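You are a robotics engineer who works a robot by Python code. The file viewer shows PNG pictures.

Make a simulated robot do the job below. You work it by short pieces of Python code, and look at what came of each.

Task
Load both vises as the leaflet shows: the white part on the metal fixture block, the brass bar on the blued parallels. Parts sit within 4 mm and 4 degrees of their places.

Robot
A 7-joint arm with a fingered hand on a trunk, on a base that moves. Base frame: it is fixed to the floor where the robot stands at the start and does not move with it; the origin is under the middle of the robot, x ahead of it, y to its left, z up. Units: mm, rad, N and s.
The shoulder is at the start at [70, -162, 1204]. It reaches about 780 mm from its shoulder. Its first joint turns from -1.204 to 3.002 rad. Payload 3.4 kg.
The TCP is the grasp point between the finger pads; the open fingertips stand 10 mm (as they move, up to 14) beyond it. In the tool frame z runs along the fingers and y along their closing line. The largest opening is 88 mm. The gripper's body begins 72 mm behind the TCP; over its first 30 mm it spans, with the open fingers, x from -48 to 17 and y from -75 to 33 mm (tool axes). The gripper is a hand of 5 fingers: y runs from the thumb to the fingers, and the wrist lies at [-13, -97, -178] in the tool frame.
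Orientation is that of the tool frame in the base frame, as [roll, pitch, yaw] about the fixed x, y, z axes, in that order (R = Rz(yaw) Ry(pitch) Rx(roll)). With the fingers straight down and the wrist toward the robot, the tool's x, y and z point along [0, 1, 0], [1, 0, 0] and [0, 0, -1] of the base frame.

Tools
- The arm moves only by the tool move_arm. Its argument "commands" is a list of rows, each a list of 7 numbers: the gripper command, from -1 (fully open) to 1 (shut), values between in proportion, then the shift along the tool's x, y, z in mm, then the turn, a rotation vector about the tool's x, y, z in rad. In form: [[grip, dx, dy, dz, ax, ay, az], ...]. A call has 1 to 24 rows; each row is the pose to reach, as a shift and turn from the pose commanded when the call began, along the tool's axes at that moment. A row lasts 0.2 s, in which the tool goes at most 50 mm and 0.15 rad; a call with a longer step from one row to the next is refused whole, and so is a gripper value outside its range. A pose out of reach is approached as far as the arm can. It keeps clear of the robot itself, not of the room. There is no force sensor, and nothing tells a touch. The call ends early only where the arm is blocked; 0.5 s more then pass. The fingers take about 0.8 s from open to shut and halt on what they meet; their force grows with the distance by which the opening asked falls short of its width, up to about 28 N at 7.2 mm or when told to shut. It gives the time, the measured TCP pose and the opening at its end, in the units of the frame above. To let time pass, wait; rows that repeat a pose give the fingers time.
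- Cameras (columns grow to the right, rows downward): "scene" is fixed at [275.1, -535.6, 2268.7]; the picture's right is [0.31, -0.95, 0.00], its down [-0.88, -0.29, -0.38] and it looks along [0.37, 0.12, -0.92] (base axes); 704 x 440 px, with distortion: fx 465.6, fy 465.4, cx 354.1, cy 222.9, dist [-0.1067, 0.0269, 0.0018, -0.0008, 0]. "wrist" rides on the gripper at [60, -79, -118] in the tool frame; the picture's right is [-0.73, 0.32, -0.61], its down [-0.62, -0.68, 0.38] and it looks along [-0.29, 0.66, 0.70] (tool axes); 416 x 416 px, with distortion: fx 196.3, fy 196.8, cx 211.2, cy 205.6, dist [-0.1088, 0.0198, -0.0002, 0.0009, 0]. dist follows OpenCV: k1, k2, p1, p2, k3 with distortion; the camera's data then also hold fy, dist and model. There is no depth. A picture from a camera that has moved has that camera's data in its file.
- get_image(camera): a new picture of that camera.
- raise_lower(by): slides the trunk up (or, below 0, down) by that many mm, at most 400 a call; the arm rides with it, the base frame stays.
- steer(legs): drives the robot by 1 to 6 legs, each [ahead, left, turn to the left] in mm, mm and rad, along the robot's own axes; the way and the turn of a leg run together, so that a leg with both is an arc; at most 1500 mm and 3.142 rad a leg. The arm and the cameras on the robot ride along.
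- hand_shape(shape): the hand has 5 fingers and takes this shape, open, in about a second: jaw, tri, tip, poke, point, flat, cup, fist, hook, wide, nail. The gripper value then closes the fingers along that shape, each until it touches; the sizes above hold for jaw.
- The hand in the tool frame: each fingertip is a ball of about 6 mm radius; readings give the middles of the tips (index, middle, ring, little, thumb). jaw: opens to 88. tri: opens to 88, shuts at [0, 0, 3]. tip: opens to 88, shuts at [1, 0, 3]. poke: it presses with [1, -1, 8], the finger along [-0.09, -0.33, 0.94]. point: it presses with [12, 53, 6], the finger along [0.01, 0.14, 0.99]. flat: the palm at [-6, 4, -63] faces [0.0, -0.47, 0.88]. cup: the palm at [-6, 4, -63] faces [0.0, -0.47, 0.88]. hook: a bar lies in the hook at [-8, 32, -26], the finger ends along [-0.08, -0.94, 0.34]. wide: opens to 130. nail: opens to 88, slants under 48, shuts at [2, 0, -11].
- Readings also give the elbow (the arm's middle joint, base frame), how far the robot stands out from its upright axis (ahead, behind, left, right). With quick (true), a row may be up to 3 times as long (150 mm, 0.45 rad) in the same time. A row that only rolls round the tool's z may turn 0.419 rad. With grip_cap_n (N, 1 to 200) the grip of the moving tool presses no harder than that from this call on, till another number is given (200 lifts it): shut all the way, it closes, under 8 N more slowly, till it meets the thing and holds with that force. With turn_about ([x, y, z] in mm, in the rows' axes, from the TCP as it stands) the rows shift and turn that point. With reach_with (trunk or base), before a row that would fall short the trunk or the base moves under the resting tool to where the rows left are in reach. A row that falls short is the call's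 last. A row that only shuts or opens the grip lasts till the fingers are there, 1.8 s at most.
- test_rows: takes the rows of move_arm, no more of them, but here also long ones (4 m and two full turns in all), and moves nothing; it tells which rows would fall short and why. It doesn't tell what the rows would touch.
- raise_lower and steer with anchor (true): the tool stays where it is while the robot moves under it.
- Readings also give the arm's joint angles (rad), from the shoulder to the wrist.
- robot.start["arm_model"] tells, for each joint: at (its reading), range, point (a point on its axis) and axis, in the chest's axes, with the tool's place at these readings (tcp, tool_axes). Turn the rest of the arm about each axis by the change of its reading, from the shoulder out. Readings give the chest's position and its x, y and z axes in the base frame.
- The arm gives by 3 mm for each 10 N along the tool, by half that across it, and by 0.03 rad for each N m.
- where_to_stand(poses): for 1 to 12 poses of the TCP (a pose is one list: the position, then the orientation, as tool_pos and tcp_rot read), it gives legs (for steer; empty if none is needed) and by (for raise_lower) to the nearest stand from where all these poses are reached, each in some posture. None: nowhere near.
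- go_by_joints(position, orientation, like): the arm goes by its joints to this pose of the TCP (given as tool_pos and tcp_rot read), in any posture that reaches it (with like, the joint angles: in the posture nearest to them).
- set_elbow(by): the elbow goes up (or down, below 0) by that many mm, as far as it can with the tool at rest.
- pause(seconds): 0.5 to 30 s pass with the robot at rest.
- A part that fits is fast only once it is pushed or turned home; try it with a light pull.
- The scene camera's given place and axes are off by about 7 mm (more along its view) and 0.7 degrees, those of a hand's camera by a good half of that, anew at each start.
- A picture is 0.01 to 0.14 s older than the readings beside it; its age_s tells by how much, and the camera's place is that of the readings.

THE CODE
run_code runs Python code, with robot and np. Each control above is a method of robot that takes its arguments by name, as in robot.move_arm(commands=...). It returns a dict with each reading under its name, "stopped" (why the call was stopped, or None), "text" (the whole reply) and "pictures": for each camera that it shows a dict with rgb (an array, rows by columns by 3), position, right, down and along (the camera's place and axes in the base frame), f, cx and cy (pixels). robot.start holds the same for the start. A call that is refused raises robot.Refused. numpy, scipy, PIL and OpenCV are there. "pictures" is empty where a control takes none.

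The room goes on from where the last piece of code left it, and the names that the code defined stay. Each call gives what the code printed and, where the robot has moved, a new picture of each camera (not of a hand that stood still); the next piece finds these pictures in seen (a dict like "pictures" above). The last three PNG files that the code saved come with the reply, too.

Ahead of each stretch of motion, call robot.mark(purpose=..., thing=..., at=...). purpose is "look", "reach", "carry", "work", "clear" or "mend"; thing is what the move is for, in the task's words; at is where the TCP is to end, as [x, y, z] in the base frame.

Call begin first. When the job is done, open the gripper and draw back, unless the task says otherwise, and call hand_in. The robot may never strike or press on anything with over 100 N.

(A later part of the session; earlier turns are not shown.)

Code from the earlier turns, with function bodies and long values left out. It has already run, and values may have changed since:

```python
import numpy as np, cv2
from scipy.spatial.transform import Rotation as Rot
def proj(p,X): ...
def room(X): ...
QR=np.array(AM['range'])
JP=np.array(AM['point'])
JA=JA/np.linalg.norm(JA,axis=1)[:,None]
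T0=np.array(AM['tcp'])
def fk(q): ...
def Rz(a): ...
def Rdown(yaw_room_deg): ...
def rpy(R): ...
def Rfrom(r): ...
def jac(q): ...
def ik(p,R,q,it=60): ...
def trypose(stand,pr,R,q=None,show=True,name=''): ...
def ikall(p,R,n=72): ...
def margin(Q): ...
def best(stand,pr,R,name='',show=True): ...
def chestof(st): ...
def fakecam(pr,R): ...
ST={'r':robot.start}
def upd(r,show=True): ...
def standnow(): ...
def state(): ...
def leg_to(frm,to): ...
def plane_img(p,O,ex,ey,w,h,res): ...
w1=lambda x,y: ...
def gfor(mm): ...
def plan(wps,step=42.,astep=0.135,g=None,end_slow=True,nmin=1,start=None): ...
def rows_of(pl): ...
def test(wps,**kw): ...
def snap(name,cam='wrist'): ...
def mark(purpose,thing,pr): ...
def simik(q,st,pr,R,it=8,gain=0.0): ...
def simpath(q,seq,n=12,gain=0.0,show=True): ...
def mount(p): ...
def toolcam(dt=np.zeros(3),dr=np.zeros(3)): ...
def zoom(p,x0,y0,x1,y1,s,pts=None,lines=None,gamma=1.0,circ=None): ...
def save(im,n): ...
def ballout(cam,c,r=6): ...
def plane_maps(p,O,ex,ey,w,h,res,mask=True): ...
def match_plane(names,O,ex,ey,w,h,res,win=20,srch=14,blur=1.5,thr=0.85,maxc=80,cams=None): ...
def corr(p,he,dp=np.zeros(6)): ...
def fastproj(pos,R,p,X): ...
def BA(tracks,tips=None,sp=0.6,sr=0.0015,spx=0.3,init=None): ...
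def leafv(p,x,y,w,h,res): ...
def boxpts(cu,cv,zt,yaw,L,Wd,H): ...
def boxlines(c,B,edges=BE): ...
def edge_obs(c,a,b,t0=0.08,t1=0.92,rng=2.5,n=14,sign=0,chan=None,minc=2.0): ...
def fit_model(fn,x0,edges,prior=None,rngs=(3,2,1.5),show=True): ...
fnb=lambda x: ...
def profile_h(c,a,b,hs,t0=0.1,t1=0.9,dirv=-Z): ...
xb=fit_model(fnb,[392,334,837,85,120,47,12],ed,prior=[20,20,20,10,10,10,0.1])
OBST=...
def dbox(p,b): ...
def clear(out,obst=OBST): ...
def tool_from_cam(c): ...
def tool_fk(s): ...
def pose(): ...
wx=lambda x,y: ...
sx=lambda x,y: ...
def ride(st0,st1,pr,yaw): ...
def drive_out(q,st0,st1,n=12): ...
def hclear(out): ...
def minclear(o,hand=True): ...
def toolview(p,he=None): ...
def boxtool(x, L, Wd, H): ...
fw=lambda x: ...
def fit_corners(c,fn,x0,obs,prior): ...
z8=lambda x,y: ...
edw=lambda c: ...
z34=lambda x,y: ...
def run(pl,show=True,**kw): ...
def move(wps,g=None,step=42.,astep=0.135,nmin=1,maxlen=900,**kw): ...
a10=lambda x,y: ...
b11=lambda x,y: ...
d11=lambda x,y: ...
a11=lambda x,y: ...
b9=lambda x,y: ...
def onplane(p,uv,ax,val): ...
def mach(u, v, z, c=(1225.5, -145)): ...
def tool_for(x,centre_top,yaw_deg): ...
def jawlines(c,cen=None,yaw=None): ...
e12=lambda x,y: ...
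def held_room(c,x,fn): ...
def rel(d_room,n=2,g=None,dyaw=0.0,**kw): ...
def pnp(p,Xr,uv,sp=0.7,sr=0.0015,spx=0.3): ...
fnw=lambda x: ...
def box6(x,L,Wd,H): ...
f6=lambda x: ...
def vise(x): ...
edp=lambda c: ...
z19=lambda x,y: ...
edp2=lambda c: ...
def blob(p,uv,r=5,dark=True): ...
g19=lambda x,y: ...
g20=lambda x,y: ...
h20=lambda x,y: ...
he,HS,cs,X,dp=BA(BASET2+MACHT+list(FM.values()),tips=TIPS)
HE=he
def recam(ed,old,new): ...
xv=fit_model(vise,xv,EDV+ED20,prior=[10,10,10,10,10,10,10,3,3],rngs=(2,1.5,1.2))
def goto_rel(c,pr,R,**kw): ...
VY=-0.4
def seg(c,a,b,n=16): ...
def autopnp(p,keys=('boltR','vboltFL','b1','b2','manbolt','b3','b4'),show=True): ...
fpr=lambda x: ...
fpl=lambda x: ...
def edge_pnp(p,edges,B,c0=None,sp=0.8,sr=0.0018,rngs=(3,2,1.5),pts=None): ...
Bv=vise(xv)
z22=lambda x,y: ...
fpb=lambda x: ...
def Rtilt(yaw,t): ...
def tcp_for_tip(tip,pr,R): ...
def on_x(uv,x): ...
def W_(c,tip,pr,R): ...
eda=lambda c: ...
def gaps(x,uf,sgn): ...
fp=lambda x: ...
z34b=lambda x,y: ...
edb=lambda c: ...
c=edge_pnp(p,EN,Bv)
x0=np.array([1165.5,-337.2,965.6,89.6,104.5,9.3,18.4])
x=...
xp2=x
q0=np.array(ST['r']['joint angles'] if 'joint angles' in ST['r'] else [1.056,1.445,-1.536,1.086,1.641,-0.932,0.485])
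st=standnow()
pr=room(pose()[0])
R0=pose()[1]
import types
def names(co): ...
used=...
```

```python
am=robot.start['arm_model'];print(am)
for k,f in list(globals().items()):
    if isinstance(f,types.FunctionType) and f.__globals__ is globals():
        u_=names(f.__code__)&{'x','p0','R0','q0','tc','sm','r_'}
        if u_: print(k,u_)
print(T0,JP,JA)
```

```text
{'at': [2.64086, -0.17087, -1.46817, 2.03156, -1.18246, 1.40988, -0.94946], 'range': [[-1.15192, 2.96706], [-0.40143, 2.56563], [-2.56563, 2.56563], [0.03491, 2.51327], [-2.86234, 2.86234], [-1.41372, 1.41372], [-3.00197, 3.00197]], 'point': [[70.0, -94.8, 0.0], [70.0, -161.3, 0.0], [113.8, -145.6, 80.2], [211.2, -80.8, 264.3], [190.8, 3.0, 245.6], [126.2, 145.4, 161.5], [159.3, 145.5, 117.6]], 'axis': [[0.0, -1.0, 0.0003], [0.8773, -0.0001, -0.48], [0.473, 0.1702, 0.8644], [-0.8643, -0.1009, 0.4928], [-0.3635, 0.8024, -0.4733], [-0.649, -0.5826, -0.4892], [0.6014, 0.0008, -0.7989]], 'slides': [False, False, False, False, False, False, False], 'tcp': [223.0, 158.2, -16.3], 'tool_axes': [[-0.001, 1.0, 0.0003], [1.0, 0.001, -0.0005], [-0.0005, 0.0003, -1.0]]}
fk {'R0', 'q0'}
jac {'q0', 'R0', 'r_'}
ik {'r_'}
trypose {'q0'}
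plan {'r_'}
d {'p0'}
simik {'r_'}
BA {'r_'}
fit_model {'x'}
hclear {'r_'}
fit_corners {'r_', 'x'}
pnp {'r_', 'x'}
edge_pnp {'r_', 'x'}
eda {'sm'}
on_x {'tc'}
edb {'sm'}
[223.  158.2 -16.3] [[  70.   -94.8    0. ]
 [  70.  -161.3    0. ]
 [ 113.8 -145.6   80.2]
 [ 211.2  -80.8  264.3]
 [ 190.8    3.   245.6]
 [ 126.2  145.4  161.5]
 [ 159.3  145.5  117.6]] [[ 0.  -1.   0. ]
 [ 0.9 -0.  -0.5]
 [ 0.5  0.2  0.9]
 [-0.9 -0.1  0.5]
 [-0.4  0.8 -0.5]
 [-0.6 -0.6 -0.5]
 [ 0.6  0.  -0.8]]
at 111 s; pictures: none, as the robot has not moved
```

```python
q0=np.array(am['at'],float)
R0=Rot.from_matrix(np.array(am['tool_axes'],float).T).as_matrix()
pf,Rf=tool_fk(ST['r']);print(room(pf),room(ST['r']['tool_pos']),np.degrees(Rot.from_matrix(Rf.T@Rfrom(ST['r']['tcp_rot'])).as_rotvec()))
state()
qn=np.array(ST['r']['joint angles'])
stn=standnow();prn=room(pose()[0]);Rnow=pose()[1]
for yaw_c in (0,45,90,-45,-90):
    print('yaw',yaw_c)
    q_,o_=simpath(qn,[(stn,prn,Rnow),(stn,prn+[14,0,45],Rtilt(VY,-15)),(stn,[1050,-280,1060],Rdown(yaw_c))],gain=0.03)
    print(minclear(o_,hand=False))
```

```text
[1145.1 -333.6  969.9] [1144.5 -335.1  970.9] [0.1 0.  0.1]
t 110.7 tcp(room) [1144.7 -334.4  970.5] yaw -0.04 zdir [-0.424, 0.004, -0.906] gap 58.6 stopped None
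   stand [ 476.  -201.5   47.5 1314.5] q [1.056, 1.445, -1.536, 1.086, 1.641, -0.932, 0.485] elbow [ 900.9 -417.4 1281.2] out [408.0, 261.0, 261.0, 658.0]
yaw 0
   -> [1158.7 -334.4 1015.5] err 0.0 m 0.53 [1.08, 1.57, -1.46, 1.31, 1.42, -0.88, 0.68] elbow [ 887.3 -448.7 1304.4] sh [ 642.2 -258.8 1314.5]
   -> [1050 -280 1060] err 0.0 m 0.35 [1.05, 1.85, -1.47, 2.16, 0.74, -1.0, 1.52] elbow [ 834.4 -500.4 1345.9] sh [ 642.2 -258.8 1314.5]
{'bracket': 382.52826836002293, 'post': 347.5762529970095, 'postR': 75.23228929433412, 'bottle': 715.4093315205139}
yaw 45
   -> [1158.7 -334.4 1015.5] err 0.0 m 0.53 [1.08, 1.57, -1.46, 1.31, 1.42, -0.88, 0.68] elbow [ 887.3 -448.7 1304.4] sh [ 642.2 -258.8 1314.5]
   -> [1050 -280 1060] err 0.0 m 0.57 [1.04, 1.93, -1.52, 1.95, 1.5, -0.45, 0.13] elbow [ 815.6 -512.5 1357.5] sh [ 642.2 -258.8 1314.5]
{'bracket': 452.0961720943236, 'post': 408.22190373840283, 'postR': 70.2201162091605, 'bottle': 788.251183962967}
yaw 90
   -> [1158.7 -334.4 1015.5] err 0.0 m 0.53 [1.08, 1.57, -1.46, 1.31, 1.42, -0.88, 0.68] elbow [ 887.3 -448.7 1304.4] sh [ 642.2 -258.8 1314.5]
   -> [1050 -280 1060] err 0.0 m 0.48 [1.26, 1.79, -1.62, 1.58, 2.3, -0.93, -1.29] elbow [ 844.4 -493.9 1325.2] sh [ 642.2 -258.8 1314.5]
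{'bracket': 476.1334785302372, 'post': 415.21845437808497, 'postR': 79.03639166554461, 'bottle': 805.8268342758415}
yaw -45
   -> [1158.7 -334.4 1015.5] err 0.0 m 0.53 [1.08, 1.57, -1.46, 1.31, 1.42, -0.88, 0.68] elbow [ 887.3 -448.7 1304.4] sh [ 642.2 -258.8 1314.5]
   -> [1050 -280 1060] err 50.5 m 0.00 [0.98, 1.62, -1.27, 2.09, 0.9, -1.41, 2.16] elbow [ 881.3 -456.5 1314.3] sh [ 642.2 -258.8 1314.5]
{'bracket': 313.8674172628219, 'post': 274.5239516154793, 'postR': 100.9979888786427, 'bottle': 657.3150037136113}
yaw -90
   -> [1158.7 -334.4 1015.5] err 0.0 m 0.53 [1.08, 1.57, -1.46, 1.31, 1.42, -0.88, 0.68] elbow [ 887.3 -448.7 1304.4] sh [ 642.2 -258.8 1314.5]
   -> [1050 -280 1060] err 100.5 m 0.00 [2.02, 1.39, -2.27, 1.79, 1.36, -1.41, 2.77] elbow [ 915.9 -403.9 1331.7] sh [ 642.2 -258.8 1314.5]
{'bracket': 296.62403228992594, 'post': 235.66888705394507, 'postR': 114.11005283745021, 'bottle': 656.3851602729329}
at 111 s; pictures: none, as the robot has not moved
```

```python
ps=snap('S36','scene')
cS=dict(cs['S0']);cS['rgb']=ps['rgb']
Bb=fnb(xb);uvb=proj(cS,Bb);print(uvb)
x0_,y0_=np.floor(uvb.min(0)).astype(int)-25;x1_,y1_=np.ceil(uvb.max(0)).astype(int)+25
save(np.hstack([zoom(cS,x0_,y0_,x1_,y1_,8,lines=boxlines(cS,Bb)),zoom(cs['S0'],x0_,y0_,x1_,y1_,8)]),'a.png')
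save(zoom(cS,0,0,704,440,2),'b.png')
```

```text
[[221.1 289.7]
 [204.4 259.4]
 [191.5 267.1]
 [207.9 297.7]
 [222.2 290.7]
 [205.5 260.5]
 [192.7 268.1]
 [209.  298.6]]
at 111 s; pictures: a.png, b.png
```

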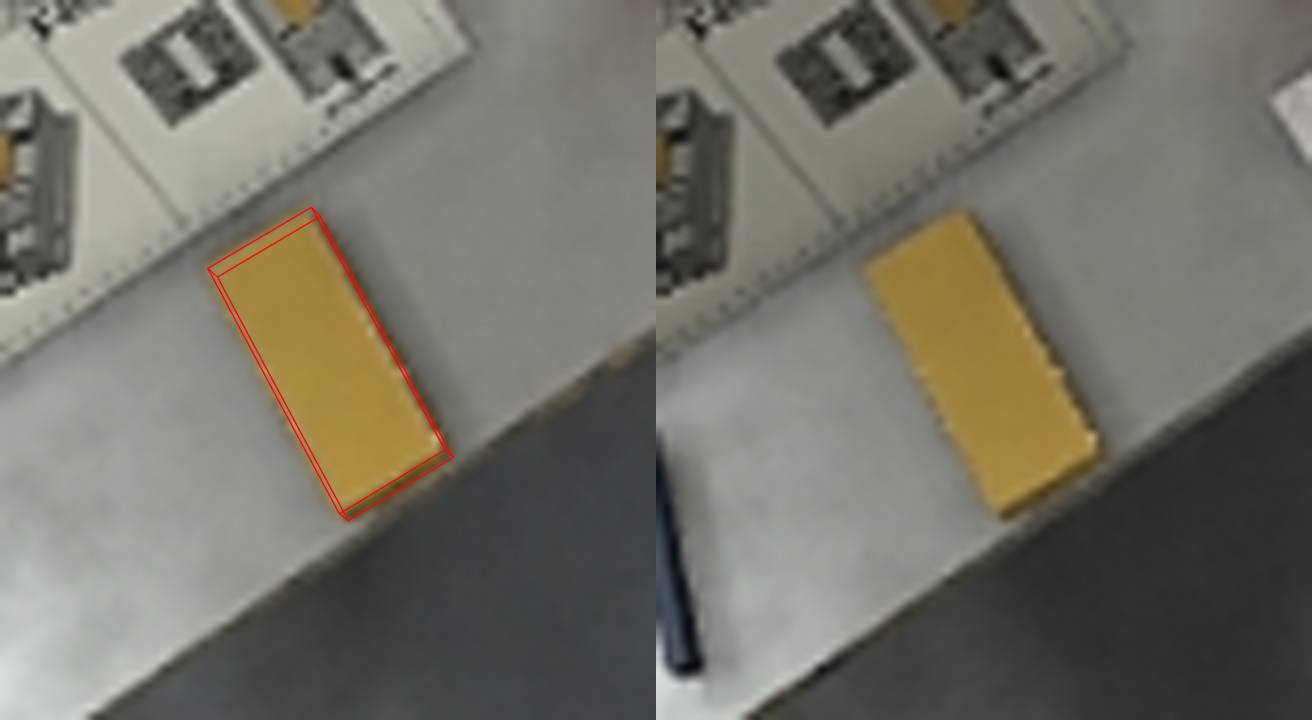

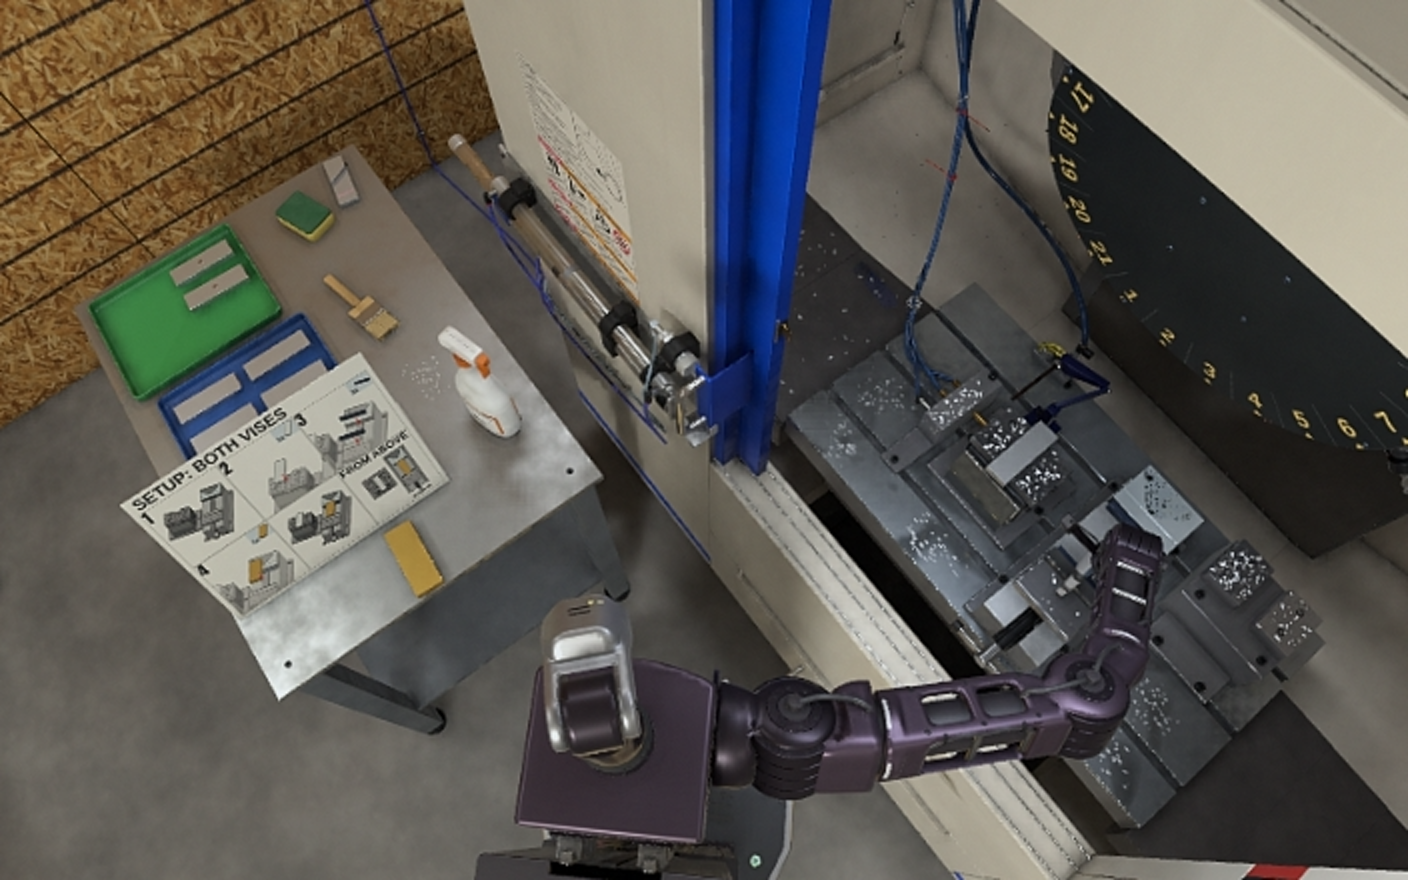

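```python
qc_,_=simpath(qn,[(stn,prn,Rnow),(stn,prn+[14,0,45],Rtilt(VY,-15)),(stn,[1060,-230,1050],Rdown(90))],gain=0.03)
for stm in [(555,-360,46,1300),(555,-330,40,1300),(555,-300,30,1300),(555,-300,40,1300),(555,-330,50,1290),(555,-280,35,1280),(555,-340,55,1280)]:
    print(stm)
    q_,o_=simpath(qc_,[(stn,[1060,-230,1050],Rdown(90)),(stm,[1170,-320,1040],Rdown(90)),(stm,[1222.8,-337.6,1010],Rdown(90)),(stm,[1222.8,-337.6,978],Rdown(90))],gain=0.03)
    print('   ',{k:int(v) for k,v in minclear(o_[12:],hand=False).items()})
```

```text
-> [1158.7 -334.4 1015.5] err 0.0 m 0.53 [1.08, 1.57, -1.46, 1.31, 1.42, -0.88, 0.68] elbow [ 887.3 -448.7 1304.4] sh [ 642.2 -258.8 1314.5]
   -> [1060 -230 1050] err 0.0 m 0.55 [1.17, 1.67, -1.53, 1.57, 2.24, -0.86, -1.18] elbow [ 870.4 -469.  1316.4] sh [ 642.2 -258.8 1314.5]
(555, -360, 46, 1300)
   -> [1170 -320 1040] err 0.0 m 0.49 [1.2, 1.42, -1.43, 1.42, 2.1, -0.92, -1.01] elbow [ 985.6 -580.  1277.3] sh [ 719.6 -421.7 1300. ]
   -> [1222.8 -337.6 1010. ] err 0.0 m 0.36 [1.12, 1.26, -1.36, 1.0, 2.21, -1.05, -1.29] elbow [1003.2 -538.5 1252.8] sh [ 719.6 -421.7 1300. ]
   -> [1222.8 -337.6  978. ] err 0.0 m 0.39 [1.02, 1.2, -1.29, 0.93, 2.23, -1.03, -1.35] elbow [1003.5 -528.8 1235. ] sh [ 719.6 -421.7 1300. ]
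    {'bracket': 573, 'post': 505, 'postR': -7, 'bottle': 925}
(555, -330, 40, 1300)
   -> [1170 -320 1040] err 0.0 m 0.43 [1.23, 1.32, -1.42, 1.38, 2.09, -0.98, -1.05] elbow [ 975.6 -569.9 1269.8] sh [ 712.3 -408.6 1300. ]
   -> [1222.8 -337.6 1010. ] err 0.0 m 0.29 [1.16, 1.15, -1.34, 0.93, 2.16, -1.12, -1.32] elbow [ 995.2 -523.7 1245.1] sh [ 712.3 -408.6 1300. ]
   -> [1222.8 -337.6  978. ] err 0.0 m 0.31 [1.06, 1.09, -1.27, 0.85, 2.16, -1.1, -1.39] elbow [ 995.1 -513.1 1226.6] sh [ 712.3 -408.6 1300. ]
    {'bracket': 573, 'post': 505, 'postR': 2, 'bottle': 906}
(555, -300, 30, 1300)
   -> [1170 -320 1040] err 0.0 m 0.35 [1.28, 1.11, -1.42, 1.27, 2.05, -1.06, -1.08] elbow [ 963.6 -556.3 1257.6] sh [ 696.3 -404.7 1300. ]
   -> [1222.8 -337.6 1010. ] err 0.0 m 0.19 [1.23, 0.9, -1.33, 0.75, 2.09, -1.22, -1.38] elbow [ 985.1 -497.9 1235.6] sh [ 696.3 -404.7 1300. ]
   -> [1222.8 -337.6  978. ] err 0.0 m 0.20 [1.16, 0.84, -1.26, 0.65, 2.07, -1.21, -1.46] elbow [ 984.8 -483.2 1217.3] sh [ 696.3 -404.7 1300. ]
    {'bracket': 549, 'post': 505, 'postR': 17, 'bottle': 874}
(555, -300, 40, 1300)
   -> [1170 -320 1040] err 0.0 m 0.41 [1.21, 1.38, -1.43, 1.37, 2.14, -1.0, -1.13] elbow [ 966.4 -554.8 1274.2] sh [ 712.3 -378.6 1300. ]
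   -> [1222.8 -337.6 1010. ] err 0.0 m 0.27 [1.15, 1.19, -1.35, 0.91, 2.21, -1.15, -1.39] elbow [ 990.2 -506.5 1248.1] sh [ 712.3 -378.6 1300. ]
   -> [1222.8 -337.6  978. ] err 0.0 m 0.28 [1.05, 1.14, -1.28, 0.82, 2.21, -1.13, -1.46] elbow [ 990.9 -495.6 1229.7] sh [ 712.3 -378.6 1300. ]
    {'bracket': 562, 'post': 505, 'postR': 18, 'bottle': 889}
(555, -330, 50, 1290)
   -> [1170 -320 1040] err 0.0 m 0.48 [1.18, 1.59, -1.45, 1.45, 2.21, -0.94, -1.12] elbow [ 974.6 -562.4 1285. ] sh [ 723.5 -380.1 1290. ]
   -> [1222.8 -337.6 1010. ] err 0.0 m 0.35 [1.11, 1.42, -1.42, 1.03, 2.34, -1.06, -1.38] elbow [ 998.5 -520.9 1260.9] sh [ 723.5 -380.1 1290. ]
   -> [1222.8 -337.6  978. ] err 0.0 m 0.39 [0.99, 1.37, -1.37, 0.96, 2.39, -1.02, -1.46] elbow [1001.1 -511.5 1246. ] sh [ 723.5 -380.1 1290. ]
    {'bracket': 573, 'post': 505, 'postR': 10, 'bottle': 910}
(555, -280, 35, 1280)
   -> [1170 -320 1040] err 0.0 m 0.32 [1.27, 1.3, -1.39, 1.34, 2.09, -1.09, -1.11] elbow [ 958.3 -548.9 1252.5] sh [ 704.8 -372.  1280. ]
   -> [1222.8 -337.6 1010. ] err 0.0 m 0.18 [1.22, 1.1, -1.33, 0.86, 2.14, -1.23, -1.38] elbow [ 984.1 -497.7 1230.2] sh [ 704.8 -372.  1280. ]
   -> [1222.8 -337.6  978. ] err 0.0 m 0.20 [1.13, 1.06, -1.27, 0.79, 2.14, -1.21, -1.44] elbow [ 984.7 -487.9 1212.8] sh [ 704.8 -372.  1280. ]
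    {'bracket': 553, 'post': 505, 'postR': 24, 'bottle': 878}
(555, -340, 55, 1280)
   -> [1170 -320 1040] err 0.0 m 0.49 [1.18, 1.7, -1.47, 1.47, 2.25, -0.92, -1.13] elbow [ 975.1 -561.8 1287.7] sh [ 727.3 -375.2 1280. ]
   -> [1222.8 -337.6 1010. ] err 0.0 m 0.38 [1.14, 1.54, -1.49, 1.07, 2.41, -1.04, -1.39] elbow [1000.3 -521.9 1265.6] sh [ 727.3 -375.2 1280. ]
   -> [1222.8 -337.6  978. ] err 0.0 m 0.36 [1.02, 1.49, -1.48, 1.01, 2.5, -0.98, -1.49] elbow [1004.6 -511.9 1254.3] sh [ 727.3 -375.2 1280. ]
    {'bracket': 573, 'post': 505, 'postR': 10, 'bottle': 913}
at 111 s; pictures: none, as the robot has not moved
```

```python
for stm in [(553,v_,h_,z_) for v_ in (-300,-270,-240) for h_ in (50,60,68) for z_ in (1270,1310)]:
    q_,o_=simpath(qc_,[(stn,[1060,-230,1050],Rdown(90)),(stm,[1170,-300,1040],Rdown(90)),(stm,[1222.8,-337.6,1010],Rdown(90)),(stm,[1222.8,-337.6,978],Rdown(90))],gain=0.03,show=False)
    print(stm,'err %.1f'%max(e for _,e,_ in o_),'m %.2f'%min(margin(q) for q,_,_ in o_[12:]),np.round(q_,2).tolist(),'elbow',o_[-1][2][3],'postR',int(minclear(o_[11:],hand=False)['postR']))
```

```text
(553, -300, 50, 1270) err 0.0 m 0.28 [1.02, 1.43, -1.39, 0.95, 2.41, -1.09, -1.49] elbow [ 993.5 -495.8 1237.7] postR 31
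(553, -300, 50, 1310) err 0.0 m 0.34 [0.93, 1.36, -1.39, 0.85, 2.51, -1.05, -1.6] elbow [ 998.1 -480.9 1258.2] postR 38
(553, -300, 60, 1270) err 0.0 m 0.16 [1.19, 1.64, -1.79, 0.96, 2.7, -1.05, -1.66] elbow [ 998.2 -471.9 1262. ] postR 49
(553, -300, 60, 1310) err 11.1 m 0.00 [1.03, 1.55, -1.83, 0.85, 2.86, -1.02, -1.82] elbow [1007.9 -451.1 1285.8] postR 59
(553, -300, 68, 1270) err 0.0 m 0.21 [1.57, 1.81, -2.13, 0.91, 2.65, -1.11, -1.69] elbow [ 993.3 -456.9 1255.1] postR 68
(553, -300, 68, 1310) err 0.9 m 0.00 [1.82, 1.74, -2.57, 0.8, 2.86, -1.08, -1.84] elbow [1003.1 -437.  1278.1] postR 77
(553, -270, 50, 1270) err 0.0 m 0.24 [1.02, 1.46, -1.44, 0.9, 2.49, -1.13, -1.58] elbow [ 990.  -473.  1240.8] postR 49
(553, -270, 50, 1310) err 0.0 m 0.27 [0.92, 1.38, -1.45, 0.79, 2.59, -1.1, -1.69] elbow [ 995.6 -456.9 1260.4] postR 57
(553, -270, 60, 1270) err 0.0 m 0.10 [1.25, 1.66, -1.9, 0.88, 2.76, -1.11, -1.75] elbow [ 995.2 -447.  1261.2] postR 69
(553, -270, 60, 1310) err 32.3 m 0.00 [1.07, 1.55, -1.97, 0.76, 2.86, -1.1, -1.92] elbow [1006.9 -422.8 1284.2] postR 79
(553, -270, 68, 1270) err 0.0 m 0.19 [1.68, 1.84, -2.2, 0.82, 2.62, -1.2, -1.74] elbow [ 989.1 -432.7 1246.9] postR 88
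(553, -270, 68, 1310) err 22.5 m 0.00 [2.06, 1.81, -2.57, 0.69, 2.68, -1.19, -1.83] elbow [ 995.3 -416.9 1261.8] postR 98
(553, -240, 50, 1270) err 0.0 m 0.19 [1.02, 1.47, -1.49, 0.82, 2.56, -1.18, -1.68] elbow [ 987.7 -447.1 1242. ] postR 69
(553, -240, 50, 1310) err 0.0 m 0.19 [0.91, 1.38, -1.5, 0.7, 2.67, -1.16, -1.79] elbow [ 994.2 -429.3 1259.5] postR 77
(553, -240, 60, 1270) err 0.0 m 0.03 [1.32, 1.66, -2.03, 0.78, 2.84, -1.19, -1.84] elbow [ 994.1 -418.6 1258.2] postR 91
(553, -240, 60, 1310) err 55.7 m 0.00 [0.72, 1.52, -1.71, 0.61, 2.86, -1.22, -1.99] elbow [1006.4 -392.  1275.7] postR 100
(553, -240, 68, 1270) err 0.0 m 0.10 [1.81, 1.85, -2.28, 0.69, 2.58, -1.3, -1.8] elbow [ 987.4 -403.7 1236.3] postR 111
(553, -240, 68, 1310) err 5.3 m 0.00 [2.37, 1.89, -2.57, 0.52, 2.32, -1.37, -1.83] elbow [ 989.5 -385.5 1233.8] postR 120
at 111 s; pictures: none, as the robot has not moved
```

```python
def trip(q,sts):
    o=[]
    for a_,b_ in zip(sts[:-1],sts[1:]): o+=drive_out(q,a_,b_)
    return o
fmt=lambda m:{k:int(v) for k,v in m.items()}
zt_=stn[3]
for stb,via,cpos,cyaw in [((290,-140,108,zt_),(285,-225,56,zt_),[960,-150,1060],100),((290,-140,110,zt_),(270,-230,60,zt_),[970,-150,1060],105),((270,-140,108,zt_),(270,-230,60,zt_),[975,-135,1060],100)]:
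    print('=====',stb)
    q1,o1=simpath(qn,[(stn,prn,Rnow),(stn,prn+[14,0,45],Rtilt(VY,-15)),(stn,[1100,-290,1060],Rdown(25)),(stn,cpos,Rdown(cyaw))],gain=0.03)
    print('arm',fmt(minclear(o1,hand=False)))
    o2=trip(q1,[stn,via,stb]);print('drive',fmt(minclear(o2)));hclear(o2)
    pb,yb=ride(stn,stb,cpos,cyaw);print('at bench',pb,yb)
    q2,o3=simpath(q1,[(stb,pb,Rdown(yb)),(stb,[392,332,930],Rdown(176)),(stb,[392,332,832],Rdown(176))],gain=0.03);clear(o3)
```

```text
===== (290, -140, 108, np.float64(1314.5))
   -> [1158.7 -334.4 1015.5] err 0.0 m 0.53 [1.08, 1.57, -1.46, 1.31, 1.42, -0.88, 0.68] elbow [ 887.3 -448.7 1304.4] sh [ 642.2 -258.8 1314.5]
   -> [1100 -290 1060] err 0.0 m 0.67 [1.04, 1.84, -1.47, 1.84, 1.16, -0.58, 0.69] elbow [ 836.1 -499.1 1345. ] sh [ 642.2 -258.8 1314.5]
   -> [ 960 -150 1060] err 0.0 m 0.50 [1.07, 1.65, -1.38, 2.01, 1.94, -0.75, -0.8] elbow [ 874.  -465.  1318.3] sh [ 642.2 -258.8 1314.5]
arm {'bracket': 340, 'post': 298, 'postR': 75, 'bottle': 685}
drive {'bracket': 48, 'post': 84, 'postR': 104, 'bottle': 72}
   hand {'bracket': 98, 'post': 136, 'bottle': 138, 'leaf': 173, 'leaf2': 150} base {'bench': 405, 'front': 401}
at bench [ 483.7  306.6 1060. ] 160.47973498952956
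   -> [392 332 930] err 0.0 m 0.75 [0.91, 1.19, -1.45, 1.69, 1.86, -0.66, -1.03] elbow [ 649.5  169.7 1230.6] sh [ 421.8  -23.6 1314.5]
   -> [392 332 832] err 0.0 m 0.82 [0.68, 0.99, -1.36, 1.38, 1.97, -0.59, -1.32] elbow [ 614.8  171.5 1169.8] sh [ 421.8  -23.6 1314.5]
   clear(elbow,upper,fore) {'bracket': (145, 145, 145), 'post': (165, 165, 165), 'bottle': (246, 246, 124), 'bench': (360, 360, 187), 'leaf': (336, 336, 142), 'leaf2': (339, 339, 93)}
===== (290, -140, 110, np.float64(1314.5))
   -> [1158.7 -334.4 1015.5] err 0.0 m 0.53 [1.08, 1.57, -1.46, 1.31, 1.42, -0.88, 0.68] elbow [ 887.3 -448.7 1304.4] sh [ 642.2 -258.8 1314.5]
   -> [1100 -290 1060] err 0.0 m 0.67 [1.04, 1.84, -1.47, 1.84, 1.16, -0.58, 0.69] elbow [ 836.1 -499.1 1345. ] sh [ 642.2 -258.8 1314.5]
   -> [ 970 -150 1060] err 0.0 m 0.58 [1.1, 1.62, -1.39, 1.93, 2.02, -0.83, -0.95] elbow [ 880.4 -457.6 1313. ] sh [ 642.2 -258.8 1314.5]
arm {'bracket': 342, 'post': 295, 'postR': 75, 'bottle': 690}
drive {'bracket': 40, 'post': 80, 'postR': 112, 'bottle': 67}
   hand {'bracket': 90, 'post': 130, 'bottle': 128, 'leaf': 158, 'leaf2': 140} base {'bench': 405, 'front': 401}
at bench [ 472.6  321.9 1060. ] 167.47973498952956
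   -> [392 332 930] err 0.0 m 0.79 [0.91, 1.24, -1.48, 1.71, 1.89, -0.63, -1.05] elbow [ 648.1  174.3 1238.4] sh [ 417.6  -19.1 1314.5]
   -> [392 332 832] err 0.0 m 0.84 [0.68, 1.04, -1.38, 1.39, 2.02, -0.56, -1.35] elbow [ 614.   177.5 1176.4] sh [ 417.6  -19.1 1314.5]
   clear(elbow,upper,fore) {'bracket': (152, 152, 152), 'post': (175, 175, 175), 'bottle': (243, 243, 122), 'bench': (365, 365, 187), 'leaf': (333, 333, 142), 'leaf2': (339, 339, 93)}
===== (270, -140, 108, np.float64(1314.5))
   -> [1158.7 -334.4 1015.5] err 0.0 m 0.53 [1.08, 1.57, -1.46, 1.31, 1.42, -0.88, 0.68] elbow [ 887.3 -448.7 1304.4] sh [ 642.2 -258.8 1314.5]
   -> [1100 -290 1060] err 0.0 m 0.67 [1.04, 1.84, -1.47, 1.84, 1.16, -0.58, 0.69] elbow [ 836.1 -499.1 1345. ] sh [ 642.2 -258.8 1314.5]
   -> [ 975 -135 1060] err 0.0 m 0.57 [1.07, 1.59, -1.35, 1.94, 1.94, -0.79, -0.79] elbow [ 885.5 -451.2 1309.4] sh [ 642.2 -258.8 1314.5]
arm {'bracket': 329, 'post': 283, 'postR': 76, 'bottle': 678}
drive {'bracket': 52, 'post': 92, 'postR': 118, 'bottle': 70}
   hand {'bracket': 102, 'post': 142, 'bottle': 138, 'leaf': 152, 'leaf2': 137} base {'bench': 405, 'front': 401}
at bench [ 458.  327. 1060.] 160.47973498952956
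   -> [392 332 930] err 0.0 m 0.74 [0.88, 1.23, -1.43, 1.67, 1.92, -0.68, -1.11] elbow [ 637.4  161.8 1234.6] sh [ 401.8  -23.6 1314.5]
   -> [392 332 832] err 0.0 m 0.80 [0.66, 1.02, -1.34, 1.36, 2.03, -0.62, -1.4] elbow [ 602.6  165.9 1173. ] sh [ 401.8  -23.6 1314.5]
   clear(elbow,upper,fore) {'bracket': (162, 162, 162), 'post': (190, 190, 190), 'bottle': (253, 253, 125), 'bench': (364, 364, 187), 'leaf': (339, 339, 142), 'leaf2': (341, 341, 93)}
at 111 s; pictures: none, as the robot has not moved
```

```python
cp_old,cy_old=ride((553,-209,48,zt_),stn,[1025,-160,1060],91)
for stb,via,cpos,cyaw in [((240,-140,105,zt_),(295,-230,56,zt_),cp_old,cy_old),((235,-140,107,zt_),(265,-230,60,zt_),[965,-145,1050],103),((225,-140,107,zt_),(255,-230,60,zt_),[970,-140,1040],103)]:
    print('=====',stb,cpos)
    q1,o1=simpath(qn,[(stn,prn,Rnow),(stn,prn+[14,0,45],Rtilt(VY,-15)),(stn,[1100,-290,1050],Rdown(25)),(stn,cpos,Rdown(cyaw))],gain=0.03,show=False)
    print('arm',fmt(minclear(o1,hand=False)))
    o2=trip(q1,[stn,via,stb]);print('drive',fmt(minclear(o2)));hclear(o2)
    pb,yb=ride(stn,stb,cpos,cyaw);print('at bench',pb,yb)
    q2,o3=simpath(q1,[(stb,pb,Rdown(yb)),(stb,[392,332,930],Rdown(176)),(stb,[392,332,832],Rdown(176))],gain=0.03);clear(o3)
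```

```text
===== (240, -140, 105, np.float64(1314.5)) [ 948.3 -156.4 1060. ]
arm {'bracket': 344, 'post': 308, 'postR': 76, 'bottle': 683}
drive {'bracket': 77, 'post': 120, 'postR': 93, 'bottle': 106}
   hand {'bracket': 137, 'post': 175, 'bottle': 176, 'leaf': 197, 'leaf2': 168} base {'bench': 405, 'front': 401}
at bench [ 456.   282.5 1060. ] 148.0
   -> [392 332 930] err 0.0 m 0.67 [0.87, 1.21, -1.38, 1.61, 1.97, -0.75, -1.21] elbow [ 619.1  145.1 1230.4] sh [ 377.7  -30.7 1314.5]
   -> [392 332 832] err 0.0 m 0.71 [0.66, 1.0, -1.3, 1.29, 2.05, -0.7, -1.49] elbow [ 582.9  151.1 1169.1] sh [ 377.7  -30.7 1314.5]
   clear(elbow,upper,fore) {'bracket': (177, 177, 177), 'post': (207, 207, 207), 'bottle': (266, 266, 125), 'bench': (365, 365, 187), 'leaf': (347, 347, 142), 'leaf2': (345, 345, 93)}
===== (235, -140, 107, np.float64(1314.5)) [965, -145, 1050]
arm {'bracket': 335, 'post': 291, 'postR': 77, 'bottle': 681}
drive {'bracket': 68, 'post': 110, 'postR': 113, 'bottle': 96}
   hand {'bracket': 118, 'post': 160, 'bottle': 157, 'leaf': 170, 'leaf2': 141} base {'bench': 405, 'front': 401}
at bench [ 434.7  310.  1050. ] 162.47973498952956
   -> [392 332 930] err 0.0 m 0.70 [0.88, 1.26, -1.43, 1.62, 2.04, -0.71, -1.27] elbow [ 614.3  148.9 1240.8] sh [ 368.8  -25.9 1314.5]
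   -> [392 332 832] err 0.0 m 0.72 [0.65, 1.05, -1.34, 1.3, 2.14, -0.67, -1.55] elbow [ 578.9  156.9 1177.8] sh [ 368.8  -25.9 1314.5]
   clear(elbow,upper,fore) {'bracket': (188, 188, 188), 'post': (219, 219, 219), 'bottle': (263, 263, 125), 'bench': (371, 371, 187), 'leaf': (344, 344, 142), 'leaf2': (346, 346, 93)}
===== (225, -140, 107, np.float64(1314.5)) [970, -140, 1040]
arm {'bracket': 331, 'post': 286, 'postR': 77, 'bottle': 677}
drive {'bracket': 70, 'post': 114, 'postR': 120, 'bottle': 96}
   hand {'bracket': 120, 'post': 164, 'bottle': 154, 'bench': 218, 'leaf': 163, 'leaf2': 129} base {'bench': 405, 'front': 401}
at bench [ 422.9  316.8 1040. ] 162.47973498952956
   -> [392 332 930] err 0.0 m 0.69 [0.87, 1.28, -1.43, 1.61, 2.07, -0.72, -1.31] elbow [ 607.1  145.7 1242.8] sh [ 358.8  -25.9 1314.5]
   -> [392 332 832] err 0.0 m 0.69 [0.65, 1.06, -1.33, 1.28, 2.17, -0.68, -1.59] elbow [ 571.7  154.8 1179.3] sh [ 358.8  -25.9 1314.5]
   clear(elbow,upper,fore) {'bracket': (197, 197, 197), 'bottle': (266, 266, 125), 'bench': (373, 373, 187), 'leaf': (345, 345, 142), 'leaf2': (347, 347, 93)}
at 111 s; pictures: none, as the robot has not moved
```

```python
cpos=[958,-148,1050];cyaw=100
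mark('clear','blued parallel',cpos)
r=move([(prn+[11,0,8],Rnow),(prn+[15,0,46],Rtilt(VY,-17)),([1100,-290,1050],Rdown(25)),(cpos,Rdown(cyaw))],g=gfor(72))
ps=snap('S37','scene');cS=dict(cs['S0']);cS['rgb']=ps['rgb']
Bq=np.vstack([fpb(xp2)]);uv_=proj(cS,Bv);x0_,y0_=np.floor(uv_.min(0)).astype(int)-20;x1_,y1_=np.ceil(uv_.max(0)).astype(int)+20
save(zoom(cS,x0_,y0_,x1_,y1_,9,gamma=0.7),'a.png')
```

```text
t 114.5 tcp(room) [ 956.8 -148.  1051.3] yaw 100.08 zdir [0.002, -0.001, -1.0] gap 73.9 stopped None
   stand [ 475.9 -201.5   47.5 1313.3] q [1.182, 1.644, -1.511, 2.016, 1.909, -0.742, -0.785] elbow [ 872.6 -463.5 1312.9] out [428.0, 261.0, 261.0, 534.0]
at 115 s; pictures: scene, wrist, a.png
```

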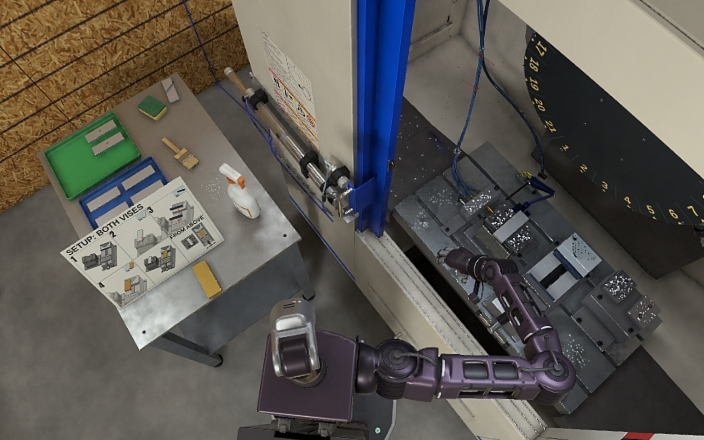

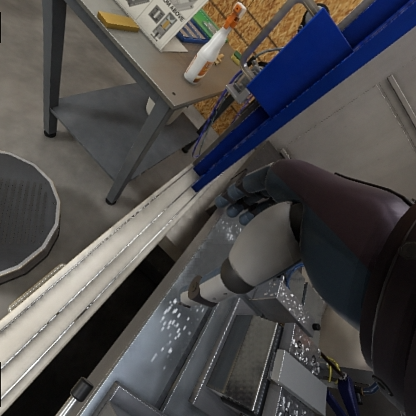

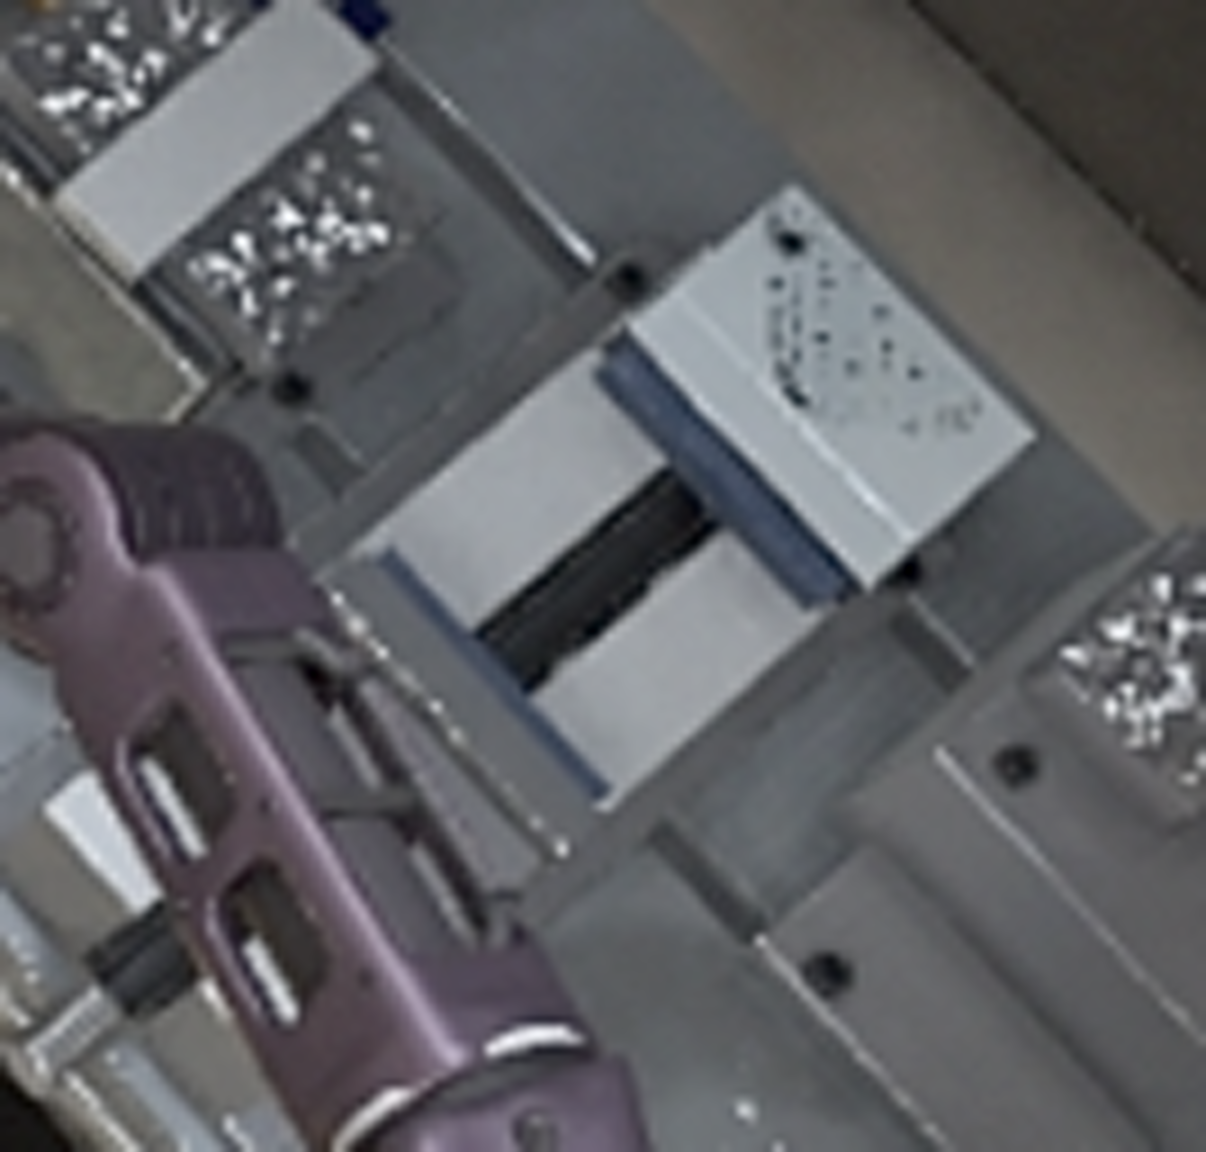

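```python
stn=standnow();zt_=stn[3];qn=np.array(ST['r']['joint angles'])
via=(270,-230,58,zt_);stb=(235,-140,106,zt_)
o2=trip(qn,[stn,via,stb]);mc=minclear(o2);print(fmt(mc));hclear(o2)
assert min(mc.values())>60
pb,yb=ride(stn,stb,room(pose()[0]),100);print(pb,yb)
mark('reach','brass bar',pb)
r=robot.steer(legs=[leg_to(stn,via),leg_to(via,stb)]);upd(r)
p=snap('W38');c=corr(p,HE)
save(zoom(c,0,0,416,416,3,lines=boxlines(c,fnb(xb))),'a.png')
```

```text
{'bracket': 75, 'post': 116, 'postR': 105, 'bottle': 103}
   hand {'bracket': 125, 'post': 166, 'bottle': 167, 'leaf': 181, 'leaf2': 151} base {'bench': 405, 'front': 401}
[ 440.7  298.  1051.3] 158.4853216918619
t 118.6 tcp(room) [ 459.8  298.1 1051.1] yaw 156.59 zdir [0.002, 0.002, -1.0] gap 73.9 stopped None
   stand [ 238.5 -132.7  104.1 1313.2] q [1.18, 1.644, -1.511, 2.016, 1.909, -0.74, -0.785] elbow [ 674.4   53.  1314.2] out [428.0, 261.0, 261.0, 534.0]
at 119 s; pictures: scene, wrist, a.png
```

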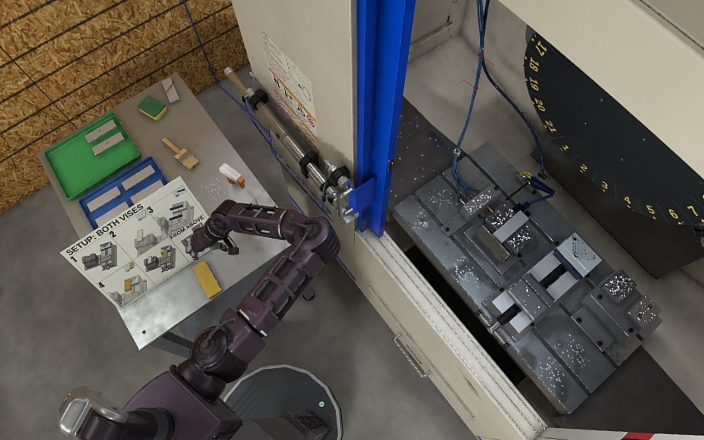

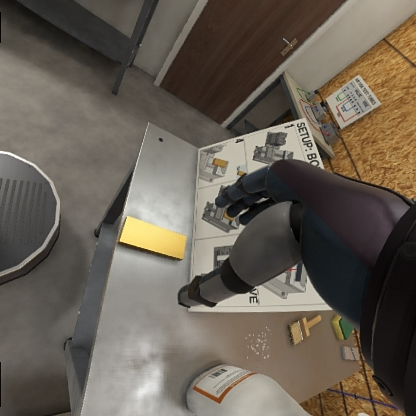

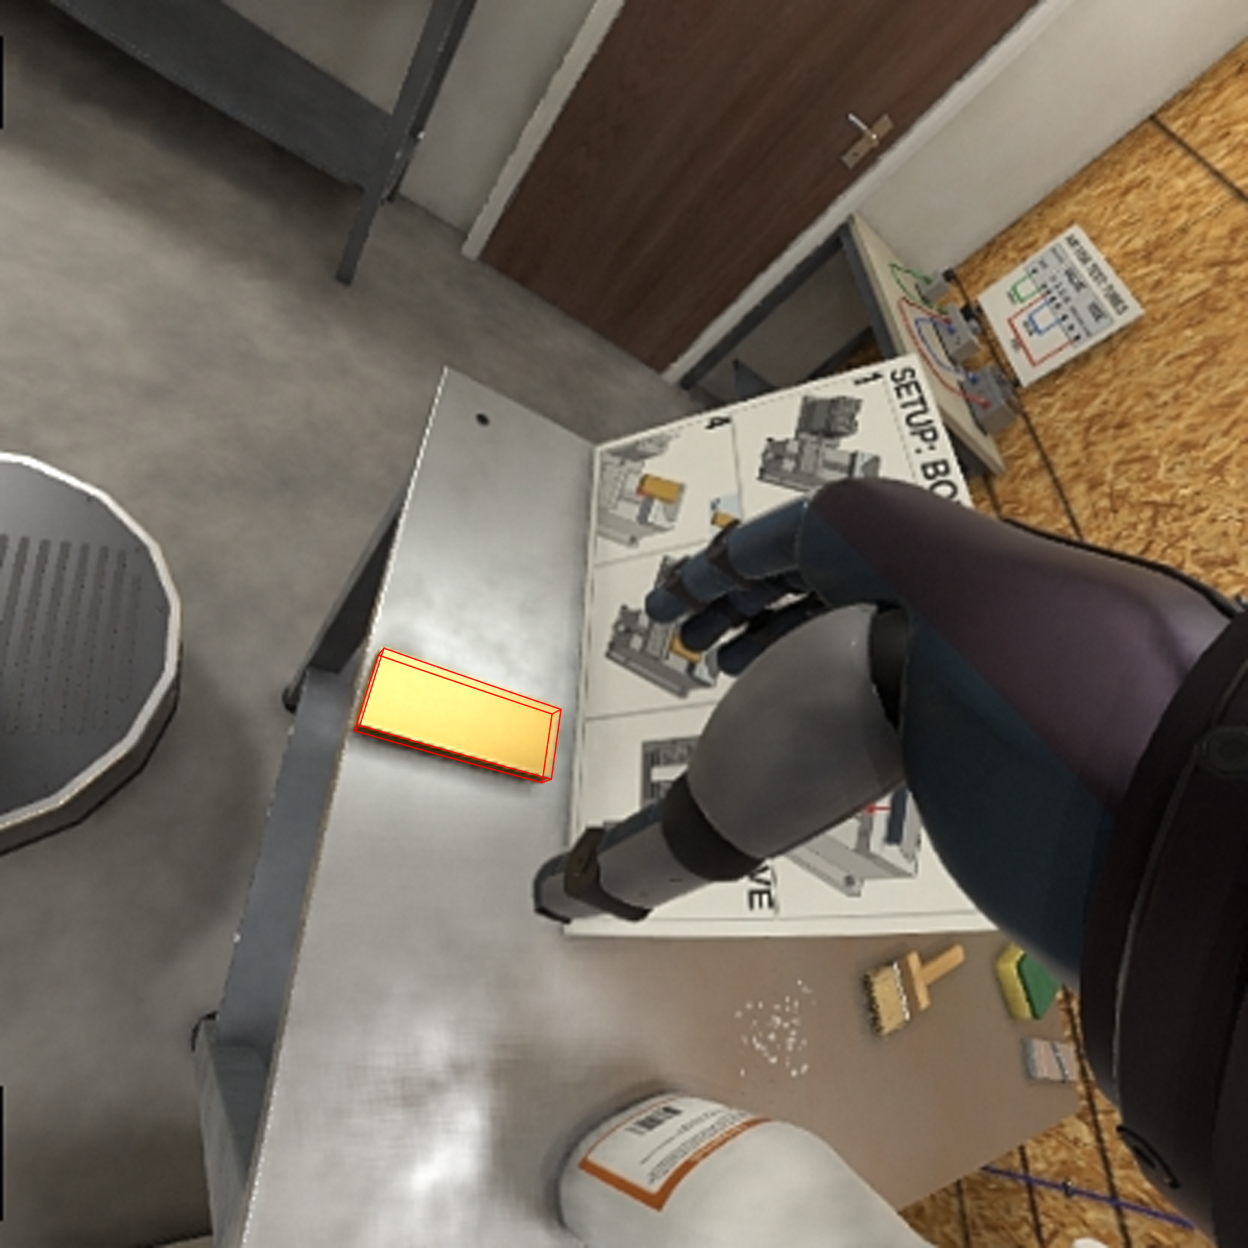

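```python
hv=[391,332,876]
mark('reach','brass bar',[391,332,832])
r=move([([410,322,960],Rdown(170)),(hv,Rdown(175.9))],g=gfor(70))
p=snap('W39');c39=corr(p,HE)
save(zoom(c39,40,110,290,360,4,lines=boxlines(c39,fnb(xb))),'a.png');save(zoom(c39,40,110,290,360,4),'b.png')
print(ST['r']['fingertips'])
```

```text
t 120.1 tcp(room) [391.1 333.1 876.2] yaw 176.04 zdir [0.001, -0.004, -1.0] gap 69.9 stopped None
   stand [ 238.2 -132.   104.1 1312.4] q [0.911, 1.108, -1.585, 1.48, 2.105, -0.632, -1.384] elbow [ 599.6  165.2 1215. ] out [472.0, 261.0, 261.0, 488.0]
[[4.8, 40.6, 2.6], [-9.5, 40.7, 3.1], [-23.4, 40.7, 0.7], [-35.8, 41.6, -12.7], [-0.3, -41.6, 2.3]]
at 120 s; pictures: scene, wrist, a.png, b.png
```

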